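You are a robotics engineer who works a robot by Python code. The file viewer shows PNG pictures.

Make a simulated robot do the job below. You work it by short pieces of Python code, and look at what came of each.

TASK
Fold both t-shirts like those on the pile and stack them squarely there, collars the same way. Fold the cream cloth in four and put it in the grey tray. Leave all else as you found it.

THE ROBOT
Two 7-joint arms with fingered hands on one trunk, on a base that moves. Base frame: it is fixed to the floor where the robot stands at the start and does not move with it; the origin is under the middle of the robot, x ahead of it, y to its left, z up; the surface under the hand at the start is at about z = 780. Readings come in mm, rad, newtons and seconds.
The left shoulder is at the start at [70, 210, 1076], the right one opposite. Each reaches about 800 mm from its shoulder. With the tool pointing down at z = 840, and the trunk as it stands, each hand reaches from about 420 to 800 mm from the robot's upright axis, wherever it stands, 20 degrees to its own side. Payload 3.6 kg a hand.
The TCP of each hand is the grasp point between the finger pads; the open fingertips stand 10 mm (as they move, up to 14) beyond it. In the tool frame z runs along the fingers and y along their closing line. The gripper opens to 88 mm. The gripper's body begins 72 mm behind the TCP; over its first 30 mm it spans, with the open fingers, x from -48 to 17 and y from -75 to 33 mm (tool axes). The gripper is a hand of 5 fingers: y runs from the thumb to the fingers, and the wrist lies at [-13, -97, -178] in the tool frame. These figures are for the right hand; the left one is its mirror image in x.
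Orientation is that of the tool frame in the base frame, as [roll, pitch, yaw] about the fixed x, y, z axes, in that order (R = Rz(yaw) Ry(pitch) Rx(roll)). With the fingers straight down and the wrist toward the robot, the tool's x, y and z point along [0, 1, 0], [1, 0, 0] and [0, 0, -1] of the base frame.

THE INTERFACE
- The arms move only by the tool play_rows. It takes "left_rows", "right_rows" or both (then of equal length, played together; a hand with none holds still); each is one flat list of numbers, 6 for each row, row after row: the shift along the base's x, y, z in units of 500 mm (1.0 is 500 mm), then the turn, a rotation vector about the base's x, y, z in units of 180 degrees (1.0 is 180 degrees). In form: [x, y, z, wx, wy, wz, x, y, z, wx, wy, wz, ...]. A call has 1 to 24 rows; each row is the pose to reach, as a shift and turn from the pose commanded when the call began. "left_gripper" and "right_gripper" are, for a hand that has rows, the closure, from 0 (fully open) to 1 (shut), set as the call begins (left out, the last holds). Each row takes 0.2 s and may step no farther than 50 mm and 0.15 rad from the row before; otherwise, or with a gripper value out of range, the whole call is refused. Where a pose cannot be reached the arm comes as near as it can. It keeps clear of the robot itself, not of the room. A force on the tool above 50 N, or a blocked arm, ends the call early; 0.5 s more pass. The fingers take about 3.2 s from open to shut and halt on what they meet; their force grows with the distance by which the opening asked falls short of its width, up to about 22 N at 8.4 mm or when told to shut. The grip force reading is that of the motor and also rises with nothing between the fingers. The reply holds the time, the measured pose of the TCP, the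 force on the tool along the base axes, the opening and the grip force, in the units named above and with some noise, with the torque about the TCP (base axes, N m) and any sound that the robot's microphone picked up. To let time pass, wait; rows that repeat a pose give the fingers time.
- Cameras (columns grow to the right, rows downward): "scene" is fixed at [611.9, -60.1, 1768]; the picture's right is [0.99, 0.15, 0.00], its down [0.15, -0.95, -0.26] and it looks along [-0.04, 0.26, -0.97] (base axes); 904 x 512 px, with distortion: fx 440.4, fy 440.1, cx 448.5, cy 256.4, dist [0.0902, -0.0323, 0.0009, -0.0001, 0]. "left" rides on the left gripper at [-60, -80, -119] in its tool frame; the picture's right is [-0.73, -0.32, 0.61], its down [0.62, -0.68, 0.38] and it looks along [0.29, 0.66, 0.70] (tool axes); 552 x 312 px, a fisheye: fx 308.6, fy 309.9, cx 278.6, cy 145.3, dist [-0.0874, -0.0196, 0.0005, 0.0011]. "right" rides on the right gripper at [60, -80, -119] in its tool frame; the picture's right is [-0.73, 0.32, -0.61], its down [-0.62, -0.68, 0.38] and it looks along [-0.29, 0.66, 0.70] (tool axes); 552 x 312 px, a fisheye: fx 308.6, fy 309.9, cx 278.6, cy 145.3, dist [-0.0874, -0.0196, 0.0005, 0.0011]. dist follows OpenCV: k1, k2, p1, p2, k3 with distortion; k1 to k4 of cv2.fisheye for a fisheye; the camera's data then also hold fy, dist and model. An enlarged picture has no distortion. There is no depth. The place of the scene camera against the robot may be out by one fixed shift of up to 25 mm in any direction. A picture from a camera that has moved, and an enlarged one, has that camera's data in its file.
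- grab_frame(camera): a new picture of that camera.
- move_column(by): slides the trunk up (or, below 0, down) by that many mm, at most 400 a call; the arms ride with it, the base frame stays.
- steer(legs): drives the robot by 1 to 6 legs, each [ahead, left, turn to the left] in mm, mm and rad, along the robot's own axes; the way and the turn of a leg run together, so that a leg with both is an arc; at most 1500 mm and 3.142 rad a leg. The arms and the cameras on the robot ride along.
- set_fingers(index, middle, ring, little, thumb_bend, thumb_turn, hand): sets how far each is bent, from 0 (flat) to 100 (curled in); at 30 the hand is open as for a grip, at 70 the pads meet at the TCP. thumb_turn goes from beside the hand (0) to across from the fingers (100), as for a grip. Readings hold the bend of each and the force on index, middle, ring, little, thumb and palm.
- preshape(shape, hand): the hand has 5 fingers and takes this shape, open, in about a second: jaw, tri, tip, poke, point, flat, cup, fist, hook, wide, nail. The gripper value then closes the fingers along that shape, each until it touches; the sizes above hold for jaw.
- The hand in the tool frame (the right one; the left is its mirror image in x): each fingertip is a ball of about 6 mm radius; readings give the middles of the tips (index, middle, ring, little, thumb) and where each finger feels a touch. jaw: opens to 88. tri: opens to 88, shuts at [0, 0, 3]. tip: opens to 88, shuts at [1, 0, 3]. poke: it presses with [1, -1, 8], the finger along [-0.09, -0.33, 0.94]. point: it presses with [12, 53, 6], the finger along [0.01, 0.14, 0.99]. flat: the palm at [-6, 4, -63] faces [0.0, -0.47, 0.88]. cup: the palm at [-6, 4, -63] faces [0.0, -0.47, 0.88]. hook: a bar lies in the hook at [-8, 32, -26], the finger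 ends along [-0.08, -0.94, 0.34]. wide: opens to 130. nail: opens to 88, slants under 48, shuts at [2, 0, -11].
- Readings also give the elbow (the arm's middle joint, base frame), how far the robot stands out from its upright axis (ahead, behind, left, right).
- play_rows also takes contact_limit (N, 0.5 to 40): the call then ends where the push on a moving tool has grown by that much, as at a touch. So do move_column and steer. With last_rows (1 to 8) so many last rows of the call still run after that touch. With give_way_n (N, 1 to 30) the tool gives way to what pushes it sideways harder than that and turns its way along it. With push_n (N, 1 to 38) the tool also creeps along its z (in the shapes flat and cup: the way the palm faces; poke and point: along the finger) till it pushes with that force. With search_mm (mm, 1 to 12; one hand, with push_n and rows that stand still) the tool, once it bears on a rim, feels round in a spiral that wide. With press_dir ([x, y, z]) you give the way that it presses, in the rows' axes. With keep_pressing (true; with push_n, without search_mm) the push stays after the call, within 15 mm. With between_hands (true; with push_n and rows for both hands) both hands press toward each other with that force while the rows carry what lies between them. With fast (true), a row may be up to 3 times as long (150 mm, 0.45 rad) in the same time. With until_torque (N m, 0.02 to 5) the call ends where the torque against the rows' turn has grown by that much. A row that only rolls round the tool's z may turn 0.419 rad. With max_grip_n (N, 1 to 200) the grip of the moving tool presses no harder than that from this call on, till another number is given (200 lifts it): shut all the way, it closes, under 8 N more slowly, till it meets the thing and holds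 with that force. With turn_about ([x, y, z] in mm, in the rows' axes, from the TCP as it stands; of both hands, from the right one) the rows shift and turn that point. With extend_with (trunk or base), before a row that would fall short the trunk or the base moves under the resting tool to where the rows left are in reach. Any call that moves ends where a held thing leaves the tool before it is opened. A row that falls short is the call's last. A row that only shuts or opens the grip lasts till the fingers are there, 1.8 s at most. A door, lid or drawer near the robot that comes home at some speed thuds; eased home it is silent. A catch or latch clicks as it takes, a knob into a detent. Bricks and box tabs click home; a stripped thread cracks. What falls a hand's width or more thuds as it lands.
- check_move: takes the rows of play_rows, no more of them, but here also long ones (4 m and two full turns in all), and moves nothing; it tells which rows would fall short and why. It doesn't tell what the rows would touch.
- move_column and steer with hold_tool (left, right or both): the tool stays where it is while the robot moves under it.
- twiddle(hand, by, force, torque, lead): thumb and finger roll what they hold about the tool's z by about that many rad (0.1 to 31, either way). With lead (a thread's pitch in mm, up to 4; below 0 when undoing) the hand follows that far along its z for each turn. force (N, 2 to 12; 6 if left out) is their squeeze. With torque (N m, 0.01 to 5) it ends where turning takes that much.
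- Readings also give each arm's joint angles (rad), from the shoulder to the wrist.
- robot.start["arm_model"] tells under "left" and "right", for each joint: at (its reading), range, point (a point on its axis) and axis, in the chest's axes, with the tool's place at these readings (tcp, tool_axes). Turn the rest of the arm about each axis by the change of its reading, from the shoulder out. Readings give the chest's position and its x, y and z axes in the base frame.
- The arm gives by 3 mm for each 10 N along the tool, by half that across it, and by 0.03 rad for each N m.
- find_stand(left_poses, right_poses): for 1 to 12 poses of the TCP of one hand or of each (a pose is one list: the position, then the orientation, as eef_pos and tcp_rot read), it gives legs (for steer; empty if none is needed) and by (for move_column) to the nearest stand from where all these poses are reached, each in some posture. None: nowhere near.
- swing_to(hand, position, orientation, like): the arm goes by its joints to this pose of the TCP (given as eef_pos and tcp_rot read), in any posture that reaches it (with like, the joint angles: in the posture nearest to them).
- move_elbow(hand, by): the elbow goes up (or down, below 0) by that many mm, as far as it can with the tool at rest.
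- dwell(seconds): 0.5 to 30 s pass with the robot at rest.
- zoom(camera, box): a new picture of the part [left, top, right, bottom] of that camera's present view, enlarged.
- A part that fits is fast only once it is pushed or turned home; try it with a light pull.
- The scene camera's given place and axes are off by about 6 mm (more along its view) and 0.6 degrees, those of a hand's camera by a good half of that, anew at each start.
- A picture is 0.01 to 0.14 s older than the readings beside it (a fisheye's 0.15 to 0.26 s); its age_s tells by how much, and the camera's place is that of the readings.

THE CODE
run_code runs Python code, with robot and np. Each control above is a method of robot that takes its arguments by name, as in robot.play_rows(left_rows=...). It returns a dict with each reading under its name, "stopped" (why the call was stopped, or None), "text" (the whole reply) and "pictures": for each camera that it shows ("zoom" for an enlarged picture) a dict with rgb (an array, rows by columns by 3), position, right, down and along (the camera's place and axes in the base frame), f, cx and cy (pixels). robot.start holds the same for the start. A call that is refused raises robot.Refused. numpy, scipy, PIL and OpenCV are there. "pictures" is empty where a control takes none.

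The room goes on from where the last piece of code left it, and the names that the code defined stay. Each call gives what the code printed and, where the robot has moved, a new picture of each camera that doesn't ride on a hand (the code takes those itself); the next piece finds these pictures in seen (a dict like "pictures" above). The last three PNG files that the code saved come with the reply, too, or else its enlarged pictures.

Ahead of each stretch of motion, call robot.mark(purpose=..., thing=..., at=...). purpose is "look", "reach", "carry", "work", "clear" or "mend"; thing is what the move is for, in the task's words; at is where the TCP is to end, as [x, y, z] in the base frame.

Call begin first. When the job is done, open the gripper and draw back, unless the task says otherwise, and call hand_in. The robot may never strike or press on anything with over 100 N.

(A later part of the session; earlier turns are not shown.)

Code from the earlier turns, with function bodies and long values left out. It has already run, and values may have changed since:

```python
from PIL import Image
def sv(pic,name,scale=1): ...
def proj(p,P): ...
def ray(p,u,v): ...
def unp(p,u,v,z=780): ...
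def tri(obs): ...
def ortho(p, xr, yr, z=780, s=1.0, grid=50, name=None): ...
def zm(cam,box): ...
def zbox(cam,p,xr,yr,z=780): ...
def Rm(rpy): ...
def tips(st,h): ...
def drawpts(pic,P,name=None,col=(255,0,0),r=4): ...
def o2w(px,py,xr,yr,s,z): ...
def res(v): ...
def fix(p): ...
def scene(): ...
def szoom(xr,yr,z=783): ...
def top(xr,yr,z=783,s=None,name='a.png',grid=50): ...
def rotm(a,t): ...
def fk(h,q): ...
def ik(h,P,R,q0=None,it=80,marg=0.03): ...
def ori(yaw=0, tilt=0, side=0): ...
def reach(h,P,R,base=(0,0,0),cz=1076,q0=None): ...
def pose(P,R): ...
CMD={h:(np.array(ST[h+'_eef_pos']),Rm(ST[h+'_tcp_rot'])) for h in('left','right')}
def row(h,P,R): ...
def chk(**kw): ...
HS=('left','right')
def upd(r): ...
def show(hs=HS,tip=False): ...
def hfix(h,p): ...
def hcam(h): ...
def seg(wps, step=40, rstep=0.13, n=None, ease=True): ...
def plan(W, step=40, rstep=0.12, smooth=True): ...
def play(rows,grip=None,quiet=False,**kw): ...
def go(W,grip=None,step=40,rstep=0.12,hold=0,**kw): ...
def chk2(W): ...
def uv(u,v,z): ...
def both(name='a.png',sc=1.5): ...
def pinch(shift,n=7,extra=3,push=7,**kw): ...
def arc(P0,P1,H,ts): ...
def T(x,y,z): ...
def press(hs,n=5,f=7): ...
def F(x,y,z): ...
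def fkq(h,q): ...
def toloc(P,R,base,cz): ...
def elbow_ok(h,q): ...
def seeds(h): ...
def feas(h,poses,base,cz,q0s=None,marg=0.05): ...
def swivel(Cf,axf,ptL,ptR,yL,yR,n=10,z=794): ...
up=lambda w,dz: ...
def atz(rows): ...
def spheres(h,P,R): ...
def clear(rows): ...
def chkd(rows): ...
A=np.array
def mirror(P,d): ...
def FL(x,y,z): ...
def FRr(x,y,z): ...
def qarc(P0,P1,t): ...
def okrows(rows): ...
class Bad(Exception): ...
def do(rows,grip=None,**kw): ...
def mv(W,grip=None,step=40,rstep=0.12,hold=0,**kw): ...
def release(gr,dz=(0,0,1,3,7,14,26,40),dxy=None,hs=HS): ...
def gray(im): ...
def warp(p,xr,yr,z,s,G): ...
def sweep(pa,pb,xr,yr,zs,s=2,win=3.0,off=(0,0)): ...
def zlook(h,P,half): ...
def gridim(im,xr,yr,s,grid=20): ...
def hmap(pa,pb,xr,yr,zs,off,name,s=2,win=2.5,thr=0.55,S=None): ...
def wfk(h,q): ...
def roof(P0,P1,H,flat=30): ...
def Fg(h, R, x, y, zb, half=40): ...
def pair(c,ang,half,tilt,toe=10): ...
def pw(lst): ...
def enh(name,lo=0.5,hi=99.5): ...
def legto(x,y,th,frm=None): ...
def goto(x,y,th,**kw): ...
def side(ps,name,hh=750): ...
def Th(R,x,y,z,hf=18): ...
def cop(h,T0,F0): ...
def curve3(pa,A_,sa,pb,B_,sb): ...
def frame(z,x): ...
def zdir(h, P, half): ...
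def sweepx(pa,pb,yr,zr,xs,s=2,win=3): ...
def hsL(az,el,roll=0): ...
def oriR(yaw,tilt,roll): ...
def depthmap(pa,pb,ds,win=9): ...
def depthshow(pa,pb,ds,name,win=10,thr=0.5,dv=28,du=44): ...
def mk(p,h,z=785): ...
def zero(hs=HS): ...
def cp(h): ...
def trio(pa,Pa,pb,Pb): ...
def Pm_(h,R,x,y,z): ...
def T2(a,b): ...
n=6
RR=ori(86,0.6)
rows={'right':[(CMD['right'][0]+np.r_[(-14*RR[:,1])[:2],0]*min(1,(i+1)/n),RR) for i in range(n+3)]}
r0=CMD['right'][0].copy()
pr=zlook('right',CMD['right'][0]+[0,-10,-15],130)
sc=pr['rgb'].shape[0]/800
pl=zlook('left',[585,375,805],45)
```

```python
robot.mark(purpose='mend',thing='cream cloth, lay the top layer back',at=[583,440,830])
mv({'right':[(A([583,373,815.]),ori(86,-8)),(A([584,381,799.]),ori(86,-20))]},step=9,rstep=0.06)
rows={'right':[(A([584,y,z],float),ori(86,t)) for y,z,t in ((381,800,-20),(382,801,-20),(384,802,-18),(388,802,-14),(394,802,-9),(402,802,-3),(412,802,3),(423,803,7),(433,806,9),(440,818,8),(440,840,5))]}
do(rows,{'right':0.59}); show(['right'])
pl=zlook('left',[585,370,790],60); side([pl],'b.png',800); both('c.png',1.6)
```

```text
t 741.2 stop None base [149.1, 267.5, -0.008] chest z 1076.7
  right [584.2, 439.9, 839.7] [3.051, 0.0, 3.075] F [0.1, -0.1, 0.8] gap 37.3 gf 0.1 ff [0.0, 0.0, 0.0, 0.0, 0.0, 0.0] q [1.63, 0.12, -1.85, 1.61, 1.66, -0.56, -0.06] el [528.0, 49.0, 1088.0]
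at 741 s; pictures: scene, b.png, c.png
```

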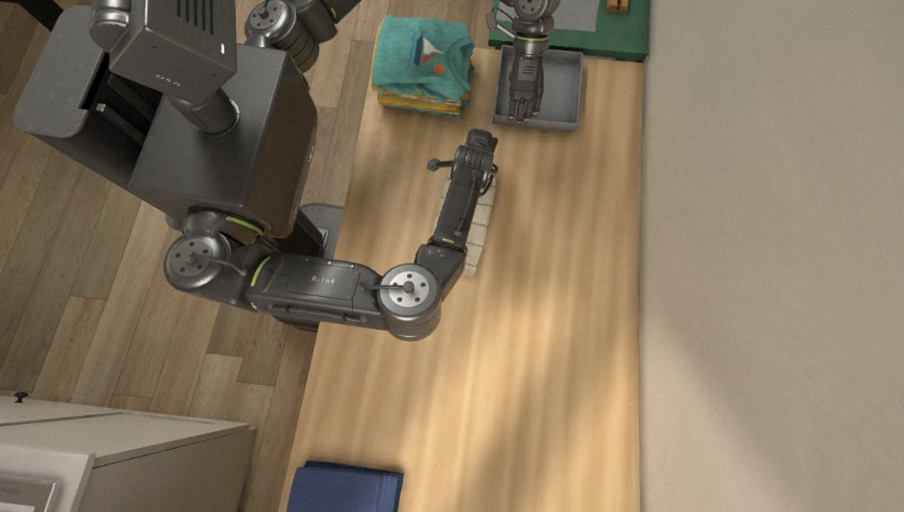

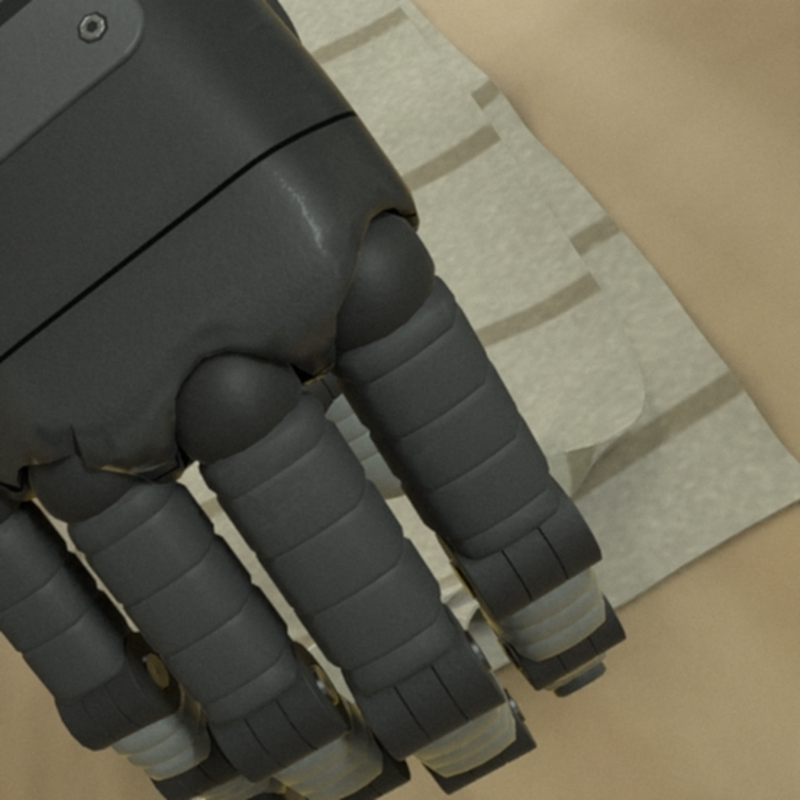

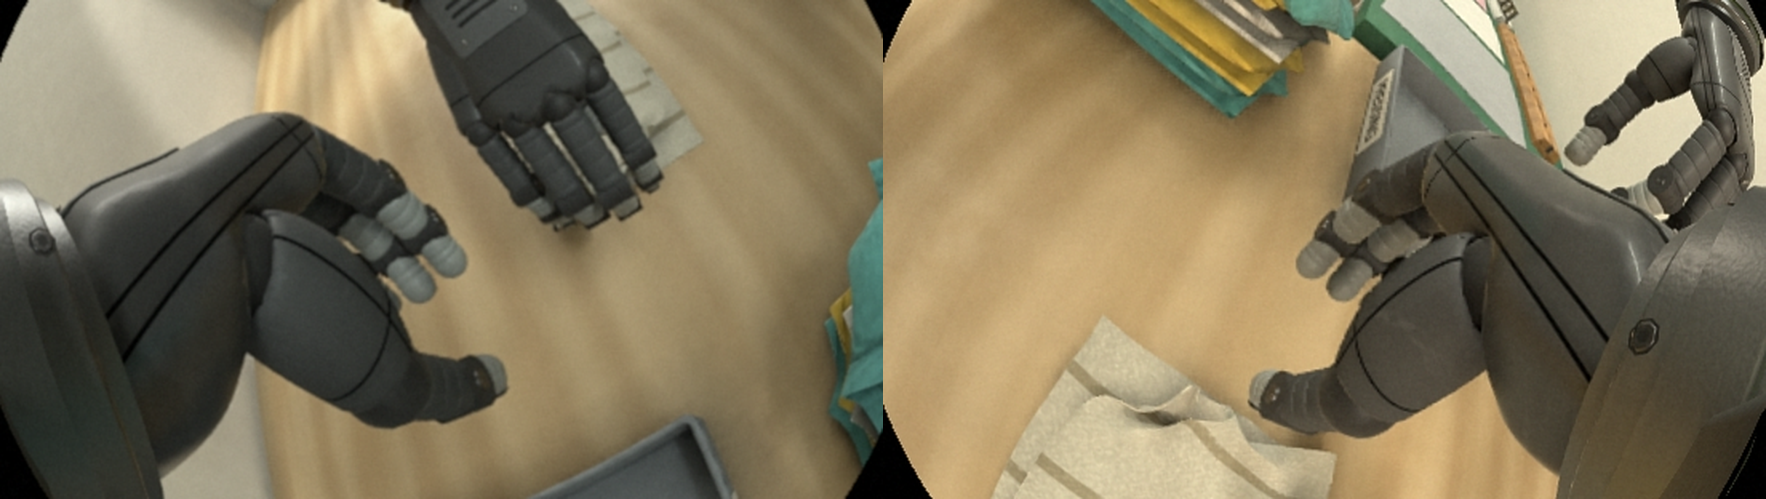

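```python
pr=zlook('right',[580,400,790],85); side([pr],'b.png',900); enh('b.png')
ortho(pr,(520,670),(350,450),784,6,10,'a.png')
top((480,730),(140,460),786,name='c.png',grid=25)
```

```text
ortho c.png (480, 730) (140, 460) s 3.125
at 741 s; pictures: b.png, a.png, c.png
```

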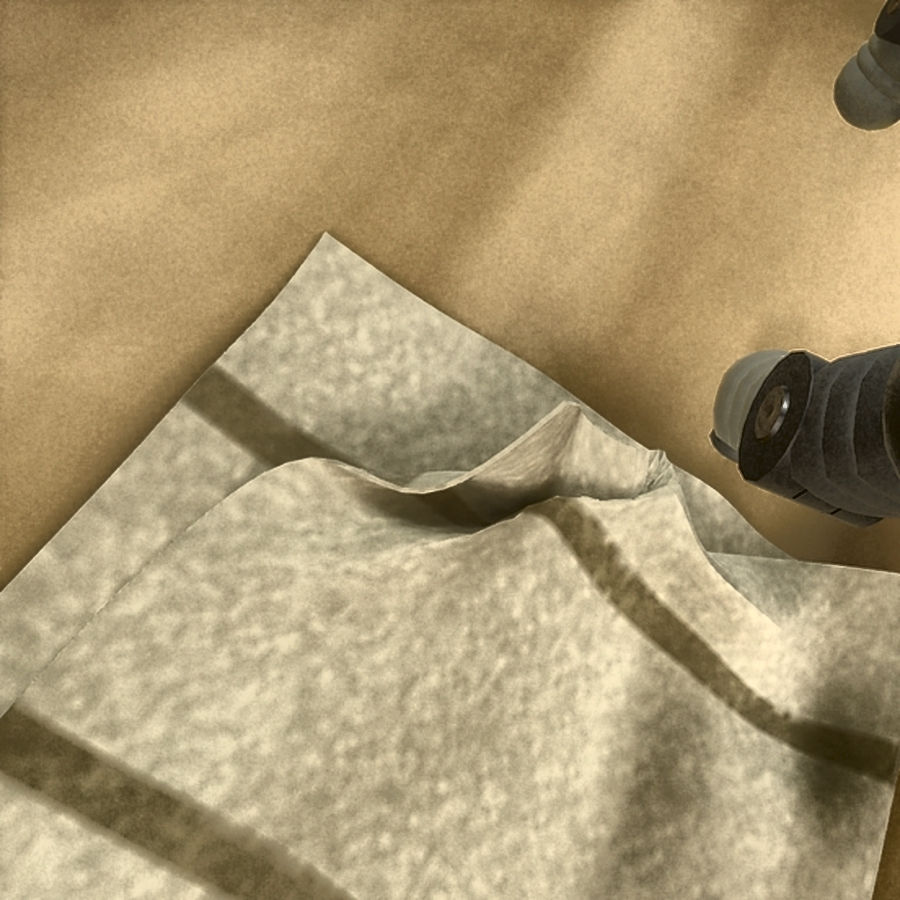

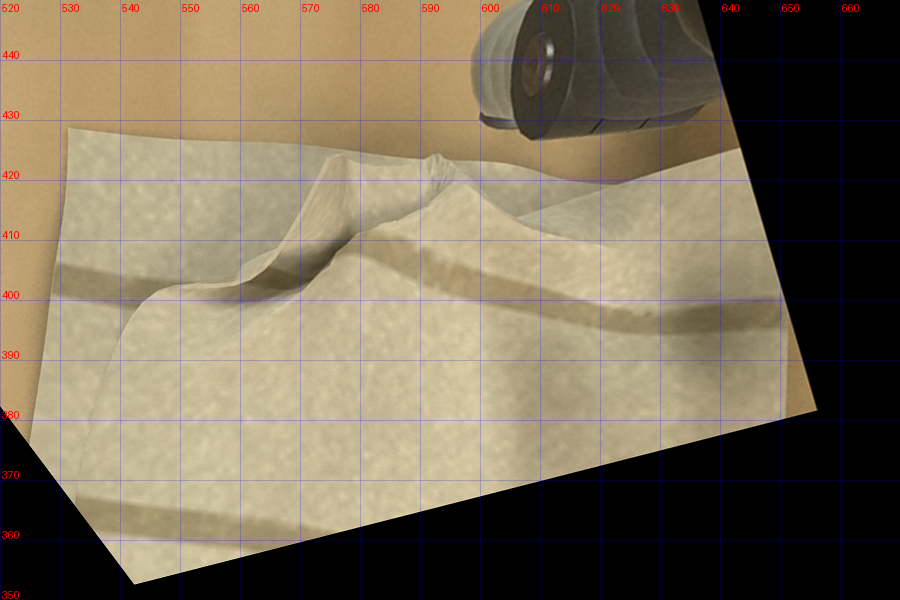

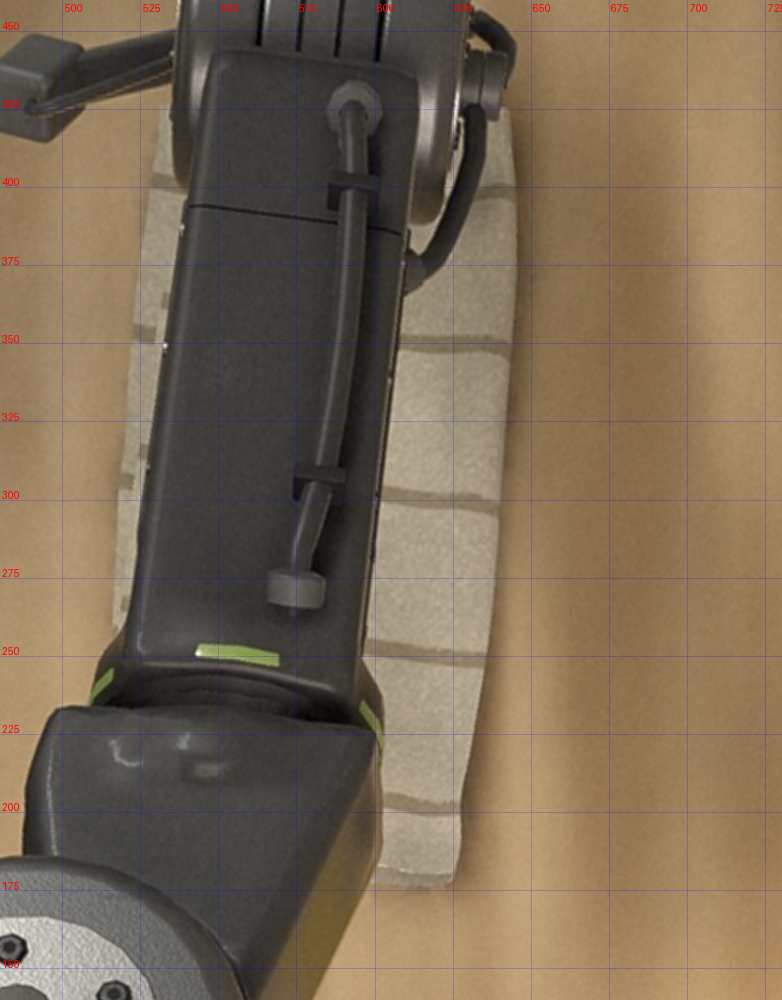

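```python
robot.mark(purpose='mend',thing='cream cloth, flatten the upturned corner',at=[583,386,793])
RR=ori(130,8)
W={'right':[(A([586,410,838.]),ori(105,6)),(A([586,386,822.]),ori(125,8)),(A([584,385,797.]),RR)]}
rows=plan(W,12,0.09); chkd(rows); do(rows,{'right':0.84})
press(['right'],4,4); show(['right'],tip=True)
r=upd(robot.set_fingers(index=30,middle=30,ring=30,little=30,hand='right')); show(['right'],tip=True)
pr=zlook('right',[560,410,785],100); side([pr],'b.png',800)
```

```text
every row is in reach
rows 10 clear (np.float64(43.5), 0)
t 744.7 stop None base [149.1, 267.5, -0.008] chest z 1078.1
  right [584.0, 385.2, 793.4] [3.0, 0.0, -2.449] F [0.2, -0.8, 1.4] gap 14.0 gf 0.0 ff [0.1, 0.0, 0.0, 0.0, 0.0, 0.0] q [1.31, 0.12, -1.58, 1.24, 2.11, -1.18, -1.35] el [518.0, 51.0, 999.0]
    tips [[571.1, 392.5, 791.7], [582.3, 401.1, 792.1], [593.5, 409.6, 796.0], [602.9, 418.5, 805.0], [592.8, 374.2, 789.5]]
t 746.2 stop None base [149.1, 267.5, -0.008] chest z 1078.1
  right [584.1, 385.2, 793.5] [3.0, 0.0, -2.449] F [0.3, -1.2, 1.8] gap 43.4 gf 0.1 ff [0.1, 0.0, 0.0, 0.0, 0.0, 0.0] q [1.31, 0.12, -1.58, 1.24, 2.11, -1.18, -1.35] el [518.0, 51.0, 999.0]
    tips [[551.6, 415.5, 795.3], [559.3, 428.7, 796.9], [570.5, 438.0, 800.4], [585.2, 440.8, 813.7], [592.9, 374.2, 789.6]]
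at 746 s; pictures: scene, b.png
```

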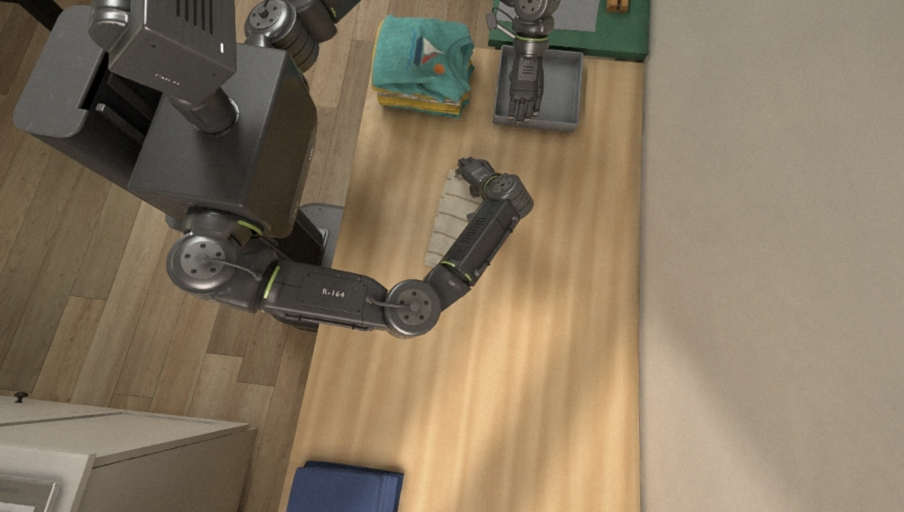

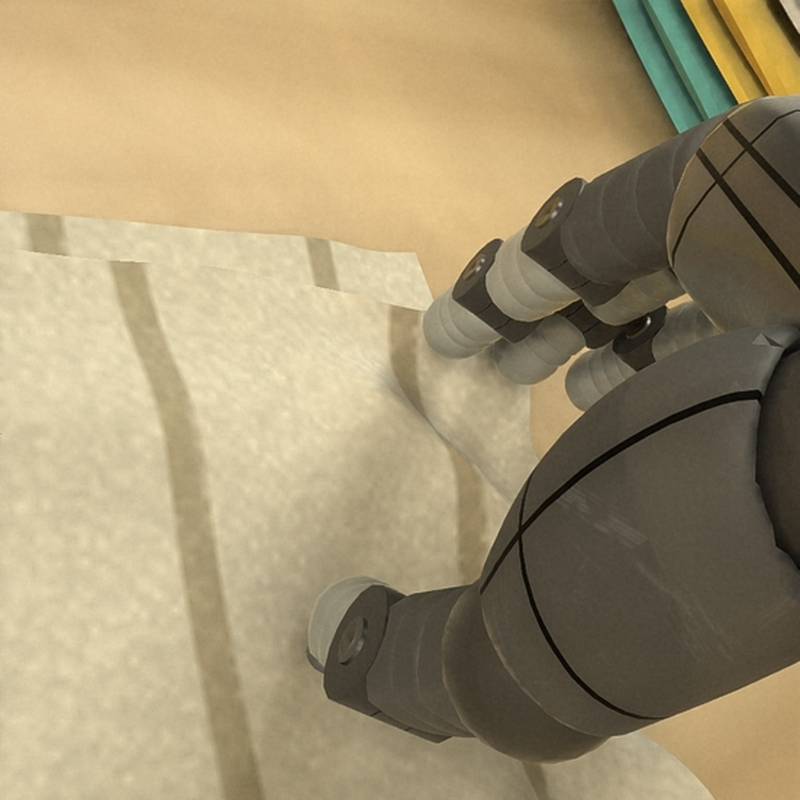

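```python
show(tip=True)
top((440,860),(130,800),783,name='a.png')
L,Rr=both('b.png',1.6)
```

```text
t 746.2 stop None base [149.1, 267.5, -0.008] chest z 1078.1
  left [654.3, 519.8, 920.3] [3.136, 0.002, 0.087] F [-0.2, -0.5, -0.4] gap 30.3 gf 0.0 ff [0.0, 0.0, 0.1, 0.0, 0.1, 0.0] q [1.81, 1.09, -1.82, 1.63, 2.24, -1.17, -1.09] el [389.0, 739.0, 1110.0]
    tips [[651.2, 499.2, 917.3], [666.1, 500.7, 917.5], [679.2, 501.0, 920.7], [692.3, 499.9, 929.9], [652.3, 541.4, 918.1]]
  right [584.1, 385.2, 793.5] [3.0, 0.0, -2.449] F [0.3, -1.2, 1.8] gap 43.4 gf 0.1 ff [0.1, 0.0, 0.0, 0.0, 0.0, 0.0] q [1.31, 0.12, -1.58, 1.24, 2.11, -1.18, -1.35] el [518.0, 51.0, 999.0]
    tips [[551.6, 415.5, 795.3], [559.3, 428.7, 796.9], [570.5, 438.0, 800.4], [585.2, 440.8, 813.7], [592.9, 374.2, 789.6]]
ortho a.png (440, 860) (130, 800) s 1.493
at 746 s; pictures: a.png, b.png
```

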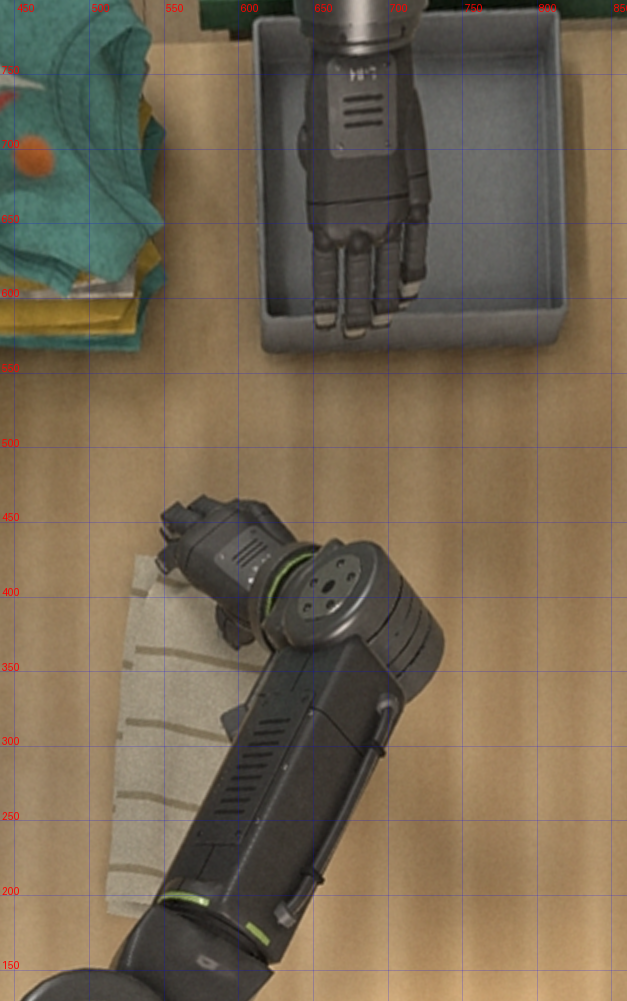

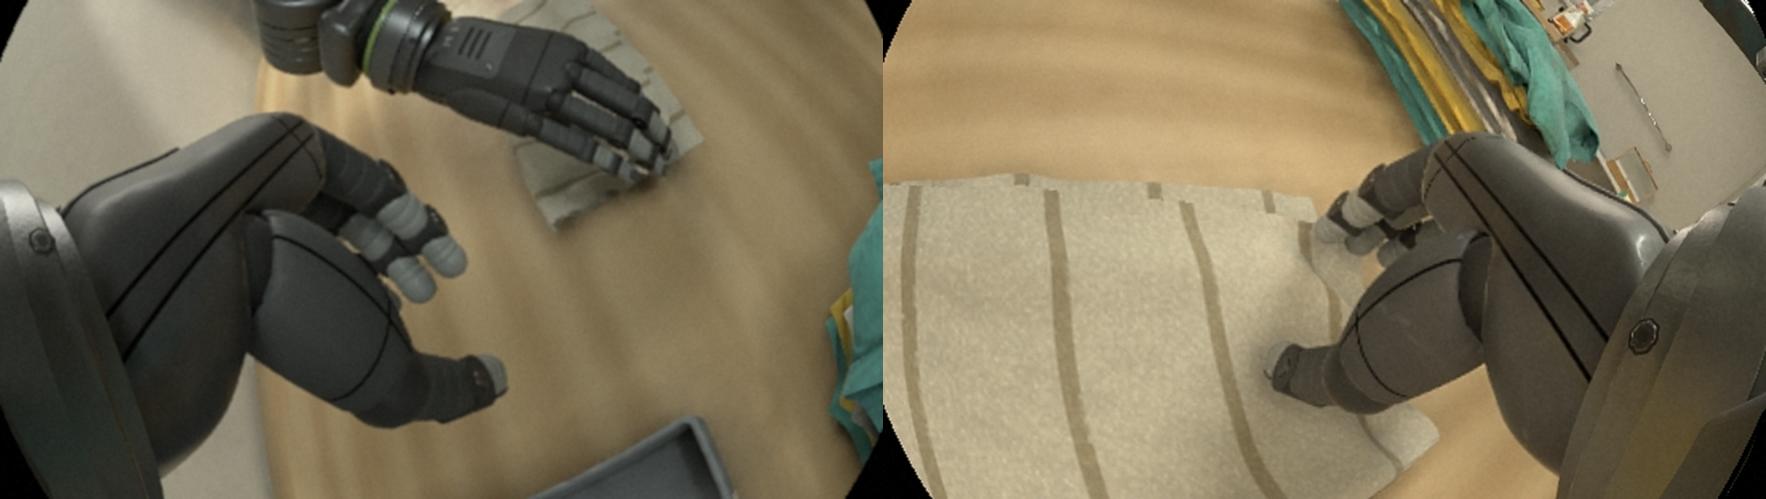

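```python
robot.mark(purpose='reach',thing='cream cloth',at=[530,205,850])
p0,R0=CMD['right']
mv({'right':[(p0+A([0,0,14]),R0)]},step=7)
mv({'right':[(A([572,350,850.]),ori(120,4)),(A([530,205,850.]),ori(86,0))]},grip={'right':0.59},step=30)
show(tip=True)
top((470,700),(150,470),783,name='a.png',grid=20)
L,Rr=both('b.png',1.6)
```

```text
STOPPED stopped in row 2 (right hand): the held thing left the tool; the commanded pose is now the measured one
t 749.5 stop None base [149.1, 267.5, -0.008] chest z 1078.2
  left [654.4, 519.4, 920.3] [3.136, 0.002, 0.087] F [0.0, -0.1, -0.7] gap 30.3 gf 0.0 ff [0.1, 0.0, 0.0, 0.0, 0.0, 0.0] q [1.8, 1.09, -1.82, 1.62, 2.24, -1.17, -1.09] el [389.0, 738.0, 1110.0]
    tips [[651.3, 498.8, 917.3], [666.2, 500.3, 917.5], [679.3, 500.6, 920.7], [692.4, 499.5, 929.9], [652.4, 541.0, 918.1]]
  right [529.5, 204.8, 850.4] [3.136, 0.002, 3.07] F [0.4, -0.4, 0.9] gap 35.6 gf 0.1 ff [0.0, 0.0, 0.1, 0.1, 0.0, 0.0] q [1.6, 0.91, -1.78, 2.22, 1.62, -0.78, -0.26] el [431.0, -165.0, 1077.0]
    tips [[526.3, 229.2, 847.8], [540.5, 228.5, 846.8], [553.6, 227.0, 850.4], [567.1, 228.2, 860.6], [527.6, 180.9, 848.3]]
ortho a.png (470, 700) (150, 470) s 3.125
at 750 s; pictures: scene, a.png, b.png
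```

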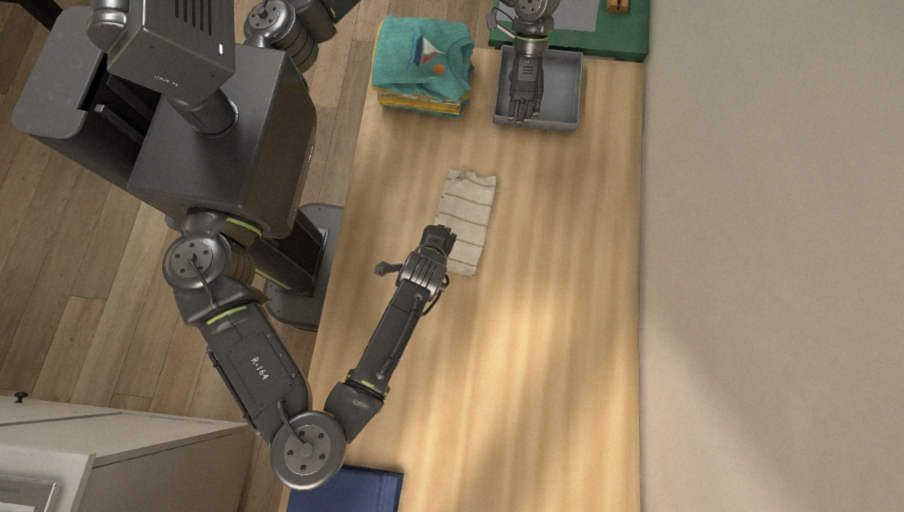

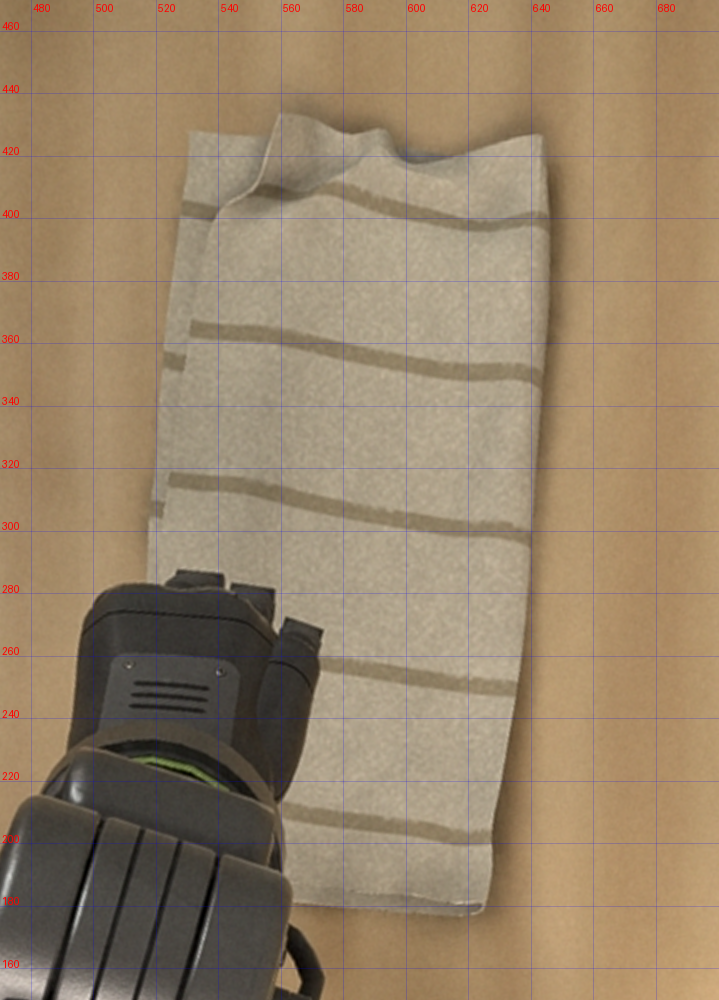

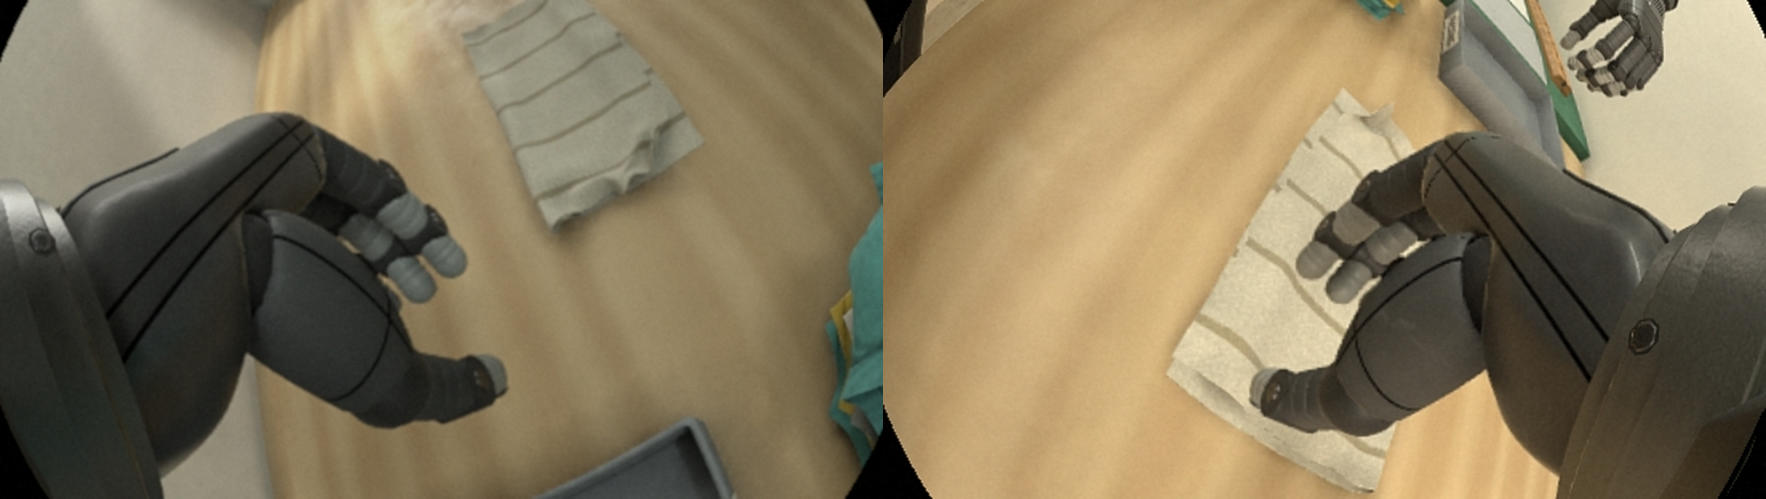

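```python
p=zlook('right',[565,215,783],120)
ortho(p,(490,650),(160,290),782,6,10,'a.png')
p=zlook('left',[585,415,783],70)
ortho(p,(510,670),(350,460),782,6,10,'b.png'); Image.fromarray(p['rgb']).save('c.png')
```

```text
at 750 s; pictures: a.png, b.png, c.png
```

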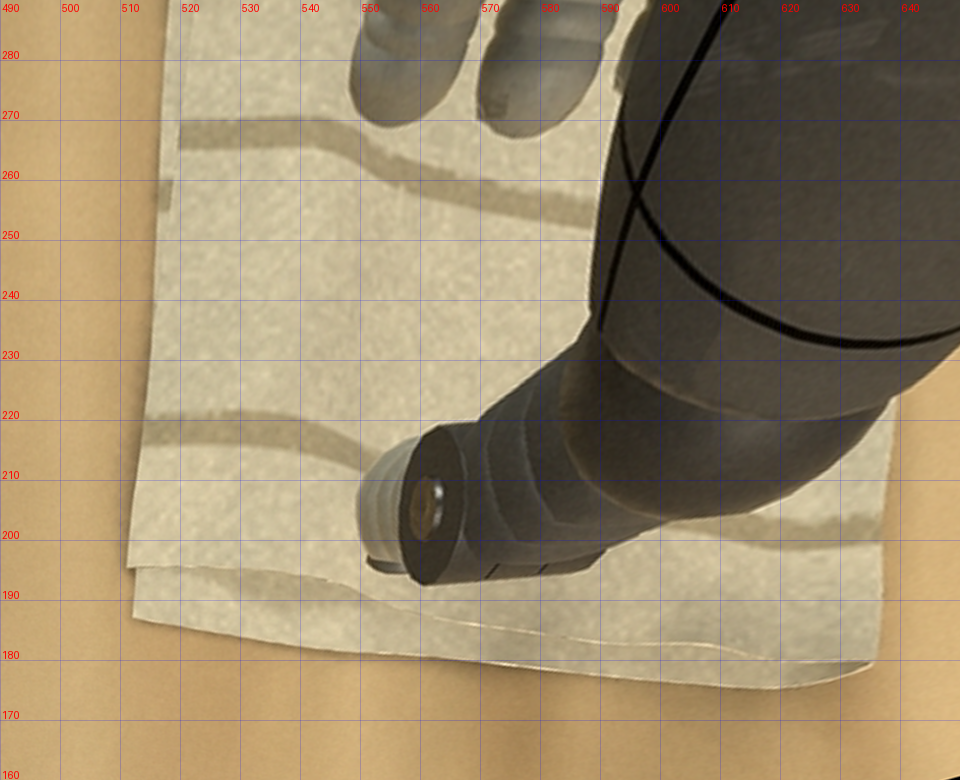

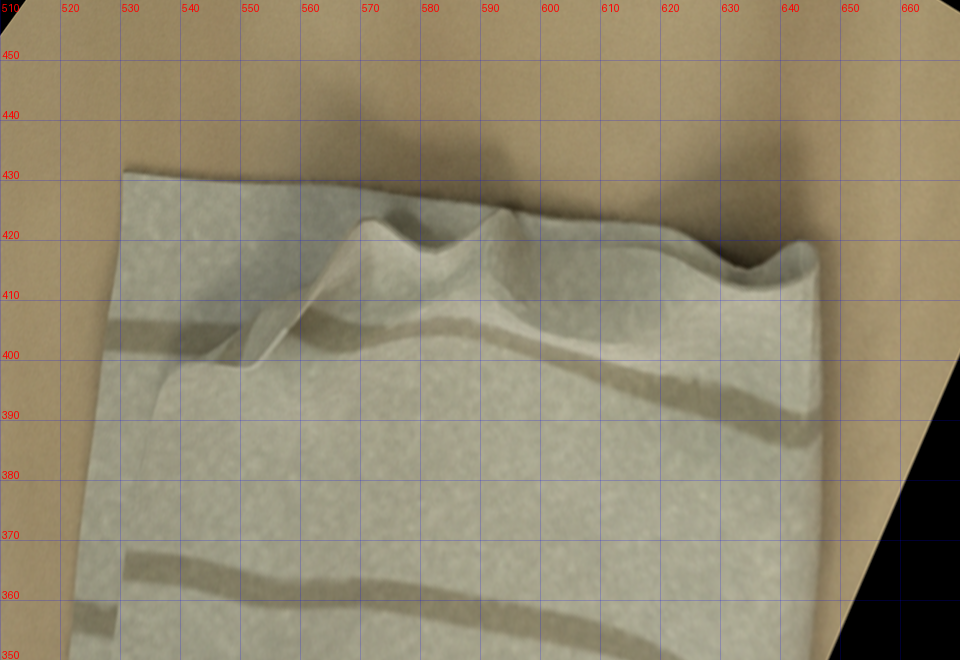

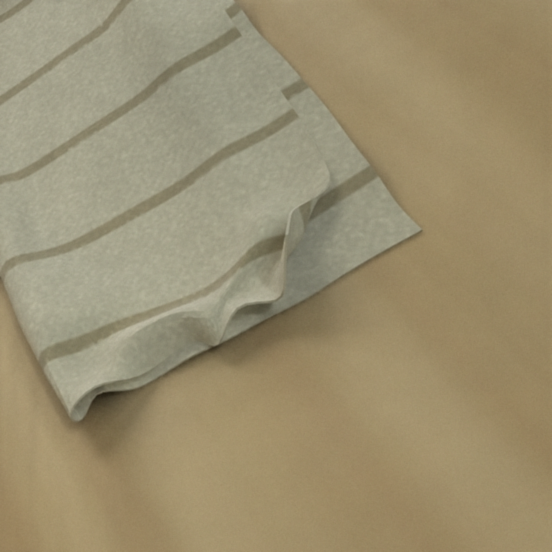

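```python
YW=85.8
u=A([np.cos(np.radians(YW)),np.sin(np.radians(YW)),0]); nn=A([u[1],-u[0],0])
PR=A([529.5,228,0.]); PL=A([608.5,220,0.])
Z=lambda z:A([0,0,z],float)
W={'left':[(A([640,330,880.]),ori(-91,0)),(PL+A([6,10,835]),ori(YW-180,0.3)),(PL+Z(806),ori(YW-180,0.3))],
   'right':[(A([529.5,212,842.]),ori(YW,0)),(PR+Z(822),ori(YW,0.3)),(PR+Z(806),ori(YW,0.3))]}
rows=plan(W,30); chkd(rows)
```

```text
every row is in reach
rows 12 clear (np.float64(-1.7), 11)
at 750 s; pictures: scene
```

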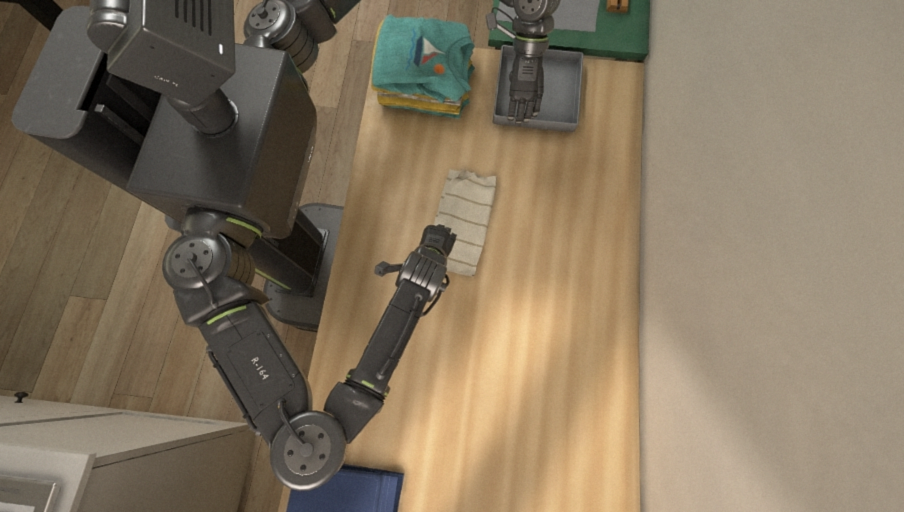

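```python
PL=A([609.5,220,0.])
W={'left':[(A([645,330,880.]),ori(-91,0)),(PL+A([8,10,835]),ori(YW-180,0.3)),(PL+Z(806),ori(YW-180,0.3))],
   'right':[(A([529.5,212,842.]),ori(YW,0)),(PR+Z(822),ori(YW,0.3)),(PR+Z(806),ori(YW,0.3))]}
rows=plan(W,25)
robot.mark(purpose='reach',thing='cream cloth',at=[609.5,220,794])
play(rows,grip={'left':0.59})
show(tip=True)
L,Rr=both('b.png',1.6)
side([mk(zlook('left',CMD['left'][0]-Z(15),110),'left',783),mk(zlook('right',CMD['right'][0]-Z(15),110),'right',783)],'a.png')
```

```text
  >> ["left joints allow a turn about the tool's z of: [1.222, -0.175]", "right joints allow a turn about the tool's z of: [2.618, -1.222]", 'stops so far: 1']
t 753.3 stop None base [149.1, 267.5, -0.008] chest z 1077.9
  left [609.5, 218.9, 806.2] [3.138, -0.005, -0.07] F [0.6, -0.6, 0.3] gap 35.8 gf 0.1 ff [0.0, 0.0, 0.1, 0.0, 0.0, 0.0] q [1.64, 0.38, -1.95, 1.67, 1.96, -0.62, -0.6] el [519.0, 569.0, 1087.0]
    tips [[603.0, 195.1, 803.2], [618.1, 195.1, 803.3], [631.2, 192.9, 806.6], [643.4, 190.1, 816.4], [611.5, 242.7, 804.1]]
  right [529.6, 226.5, 805.6] [3.138, -0.003, 3.072] F [0.5, -0.8, 1.0] gap 35.6 gf 0.0 ff [0.1, 0.1, 0.1, 0.1, 0.0, 0.0] q [1.5, 0.81, -1.83, 2.16, 1.47, -0.7, -0.18] el [451.0, -143.0, 1055.0]
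    tips [[526.4, 250.9, 803.0], [540.6, 250.2, 801.9], [553.6, 248.8, 805.4], [567.2, 250.0, 815.6], [527.7, 202.6, 803.5]]
at 753 s; pictures: scene, b.png, a.png
```

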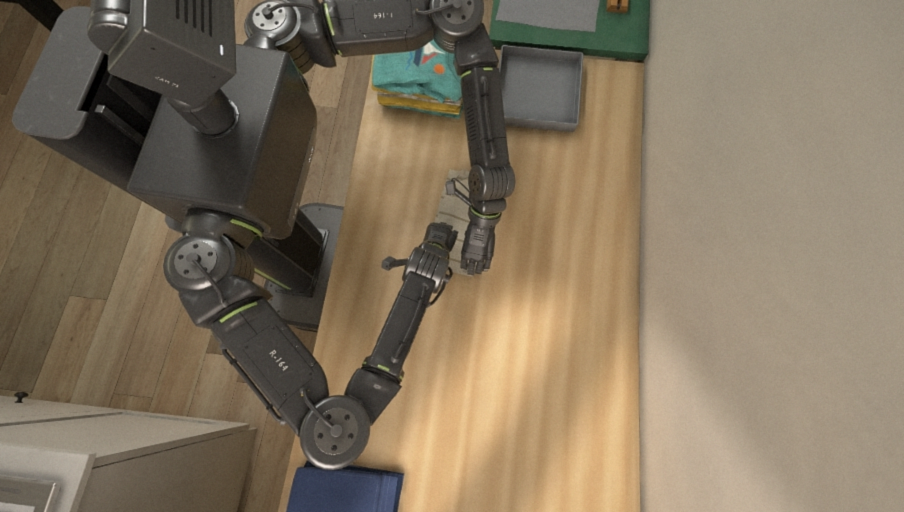

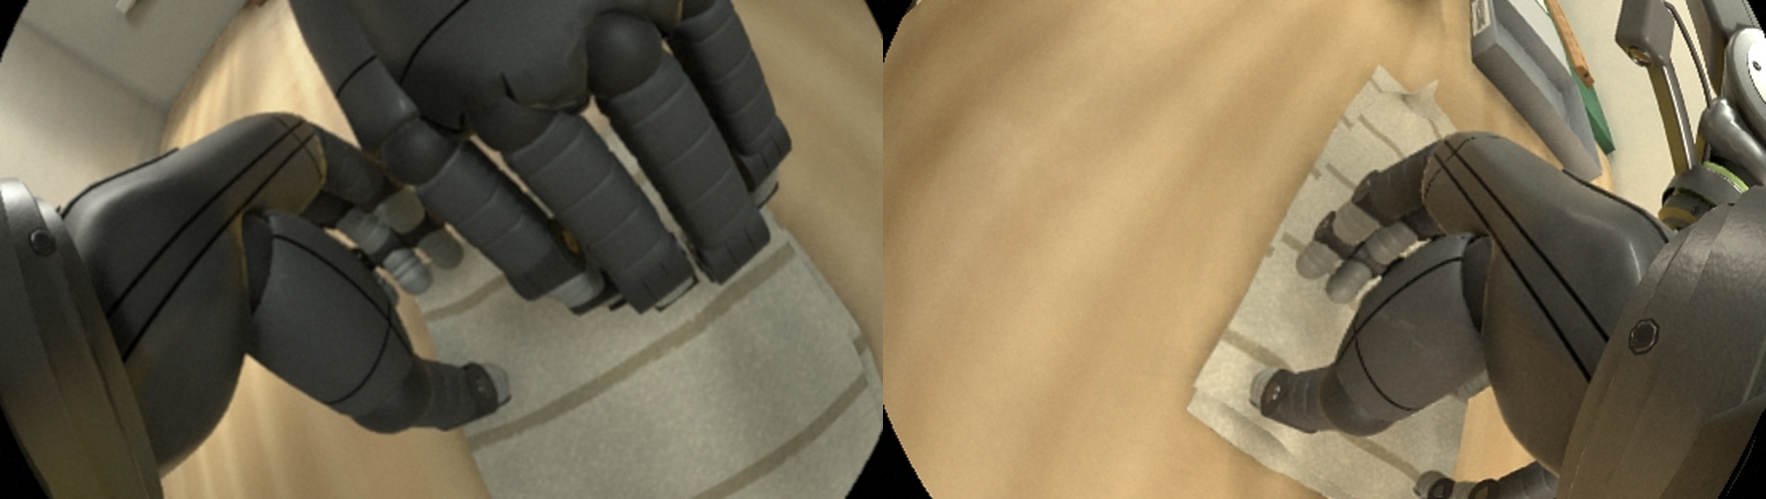

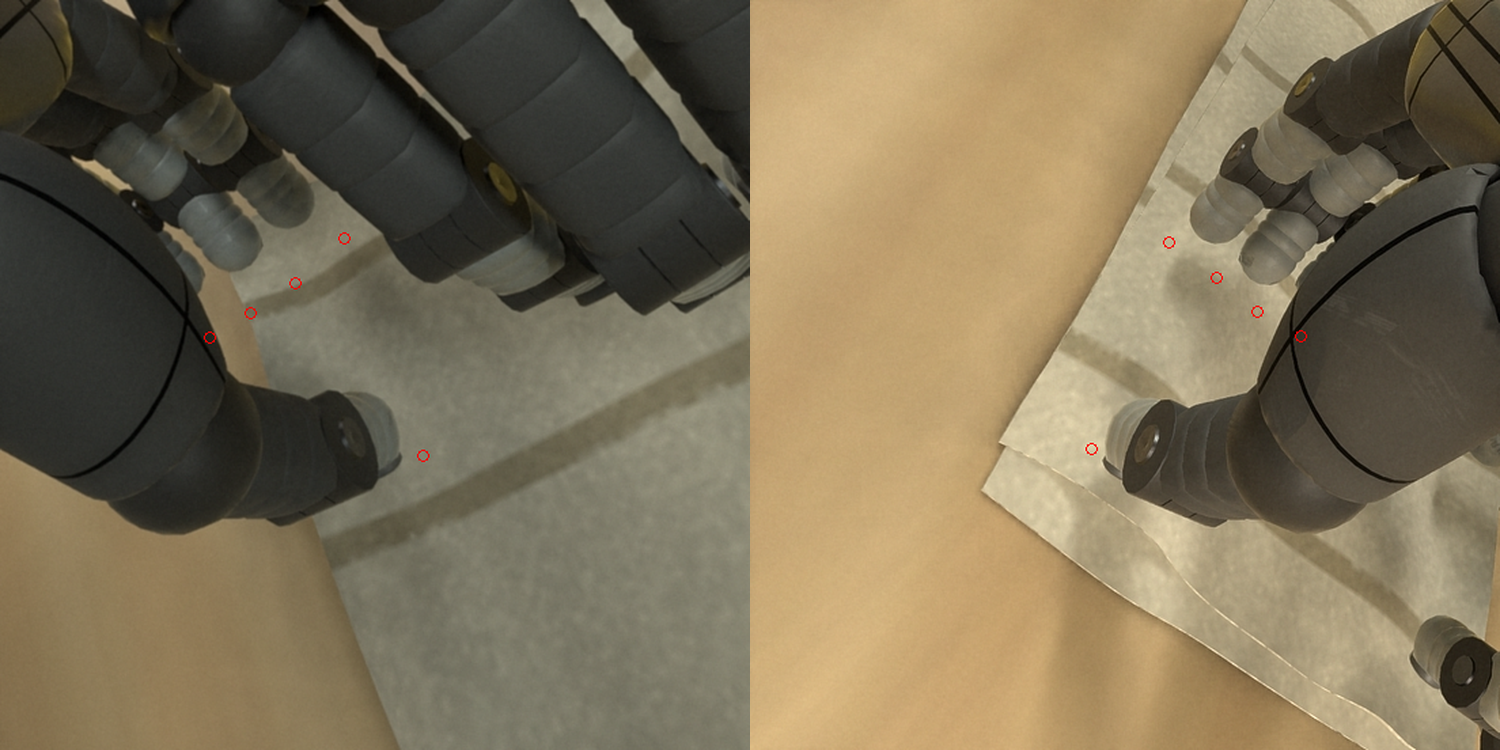

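```python
zero()
robot.mark(purpose='reach',thing='cream cloth',at=[609.5,220,791])
W={'left':[(PL+Z(795),ori(YW-180,0.5))],'right':[(PR+Z(795),ori(YW,1.2))]}
play(plan(W,5),quiet=True)
press(HS,5,8)
show(tip=True); print([cp(h) for h in HS])
```

```text
t 756.9 stop None base [149.1, 267.5, -0.008] chest z 1078.0
  left [609.9, 220.8, 790.8] [3.135, 0.002, -0.078] F [0.7, -1.7, 9.8] gap 34.8 gf 0.0 ff [0.0, 0.0, 0.0, 0.1, 0.1, 0.0] q [1.59, 0.38, -1.94, 1.64, 1.96, -0.63, -0.64] el [519.0, 568.0, 1073.0]
    tips [[603.2, 197.0, 787.9], [616.8, 195.5, 787.6], [631.4, 194.6, 791.1], [643.7, 191.7, 800.8], [612.3, 245.4, 788.4]]
  right [529.8, 229.3, 791.5] [3.129, 0.004, 3.07] F [0.0, -0.3, 9.3] gap 35.6 gf 0.1 ff [0.0, 0.0, 0.0, 0.0, 0.0, 0.1] q [1.47, 0.79, -1.84, 2.14, 1.43, -0.68, -0.18] el [452.0, -140.0, 1046.0]
    tips [[526.6, 253.7, 789.1], [540.8, 253.0, 788.0], [553.9, 251.5, 791.7], [567.3, 252.6, 802.0], [528.7, 205.5, 788.8]]
left centre of pressure (tool x,y) 12.6 -12.6 F [ 0.2  1.1 -9.5] T [ 0.109  0.121 -0.05 ]
right centre of pressure (tool x,y) -6.7 -19.5 F [ 0.5  0.6 -8.3] T [ 0.157 -0.051  0.039]
[np.float64(-12.606600834218003), np.float64(-19.500148001289098)]
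at 757 s; pictures: scene
```

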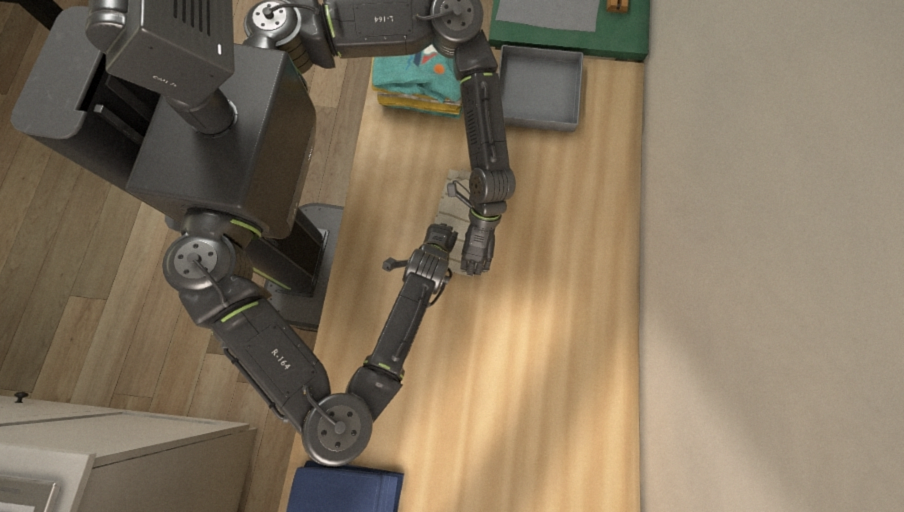

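```python
play({'right':[(CMD['right'][0],ori(YW,0.4))]*3,'left':[(CMD['left'][0],ori(YW-180,0.4))]*3},push_n=8.5,quiet=True)
show(); print([cp(h) for h in HS])
```

```text
t 758.2 stop None base [149.1, 267.5, -0.008] chest z 1077.9
  left [609.9, 220.7, 790.7] [3.129, -0.003, -0.07] F [0.3, -1.0, 8.4] gap 36.1 gf 0.1 ff [0.0, 0.0, 0.1, 0.0, 0.0, 0.1] q [1.59, 0.39, -1.95, 1.65, 1.95, -0.61, -0.63] el [518.0, 570.0, 1073.0]
  right [529.5, 230.0, 791.7] [3.136, -0.003, 3.061] F [0.9, -0.4, 7.2] gap 35.2 gf 0.0 ff [0.0, 0.1, 0.0, 0.0, 0.0, 0.0] q [1.47, 0.79, -1.83, 2.14, 1.43, -0.68, -0.17] el [453.0, -139.0, 1046.0]
left centre of pressure (tool x,y) 11.7 -12.5 F [-0.2  0.5 -8.1] T [0.097 0.093 0.021]
right centre of pressure (tool x,y) -3.2 -28.0 F [-0.4  0.5 -6.2] T [ 0.169 -0.023  0.02 ]
[np.float64(-12.54906521054777), np.float64(-27.954147803119024)]
at 758 s; pictures: scene
```

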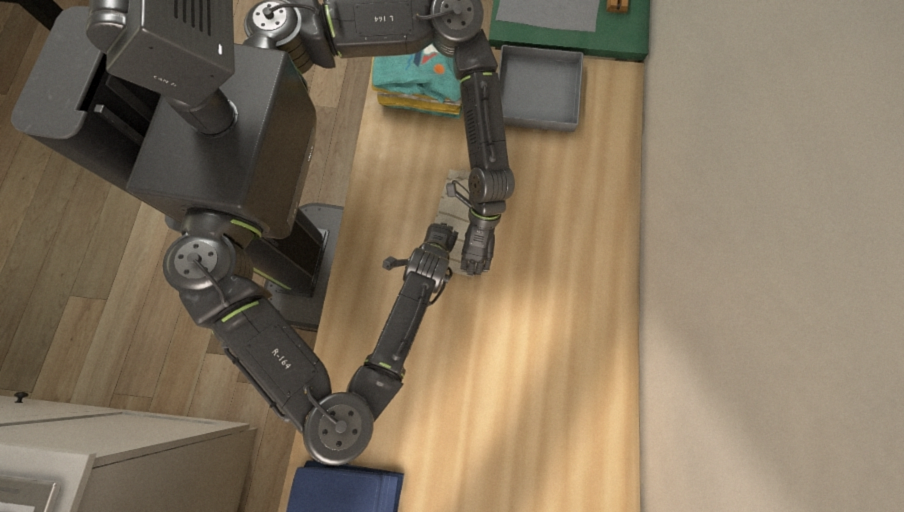

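```python
play({'right':[(CMD['right'][0],ori(YW,-0.9))]*3,'left':[CMD['left']]*3},push_n=8.5,quiet=True)
show(tip=True); print([cp(h) for h in HS])
```

```text
t 758.9 stop None base [149.1, 267.5, -0.008] chest z 1078.0
  left [610.0, 220.8, 790.5] [3.129, -0.003, -0.07] F [0.8, -1.1, 7.6] gap 36.9 gf 0.1 ff [0.0, 0.1, 0.0, 0.0, 0.0, 0.1] q [1.59, 0.39, -1.95, 1.65, 1.95, -0.61, -0.63] el [518.0, 570.0, 1073.0]
    tips [[603.5, 197.0, 787.7], [617.2, 195.5, 787.5], [631.7, 194.8, 791.1], [643.9, 192.1, 800.8], [611.5, 245.1, 788.3]]
  right [529.7, 229.7, 791.5] [-3.133, 0.0, 3.072] F [0.9, 0.7, 7.6] gap 36.8 gf 0.1 ff [0.1, 0.0, 0.0, 0.0, 0.0, 0.1] q [1.47, 0.78, -1.84, 2.14, 1.43, -0.7, -0.17] el [455.0, -137.0, 1047.0]
    tips [[526.5, 254.1, 788.6], [540.7, 253.4, 787.5], [553.7, 252.0, 791.1], [567.2, 253.3, 801.3], [527.0, 205.4, 788.5]]
left centre of pressure (tool x,y) 4.1 -14.8 F [ 0.3  0.6 -7.3] T [0.103 0.032 0.03 ]
right centre of pressure (tool x,y) -1.3 17.9 F [-0.3  1.5 -6.6] T [-0.131 -0.011  0.01 ]
[np.float64(-14.786566195297565), np.float64(17.89328007473028)]
at 759 s; pictures: scene
```

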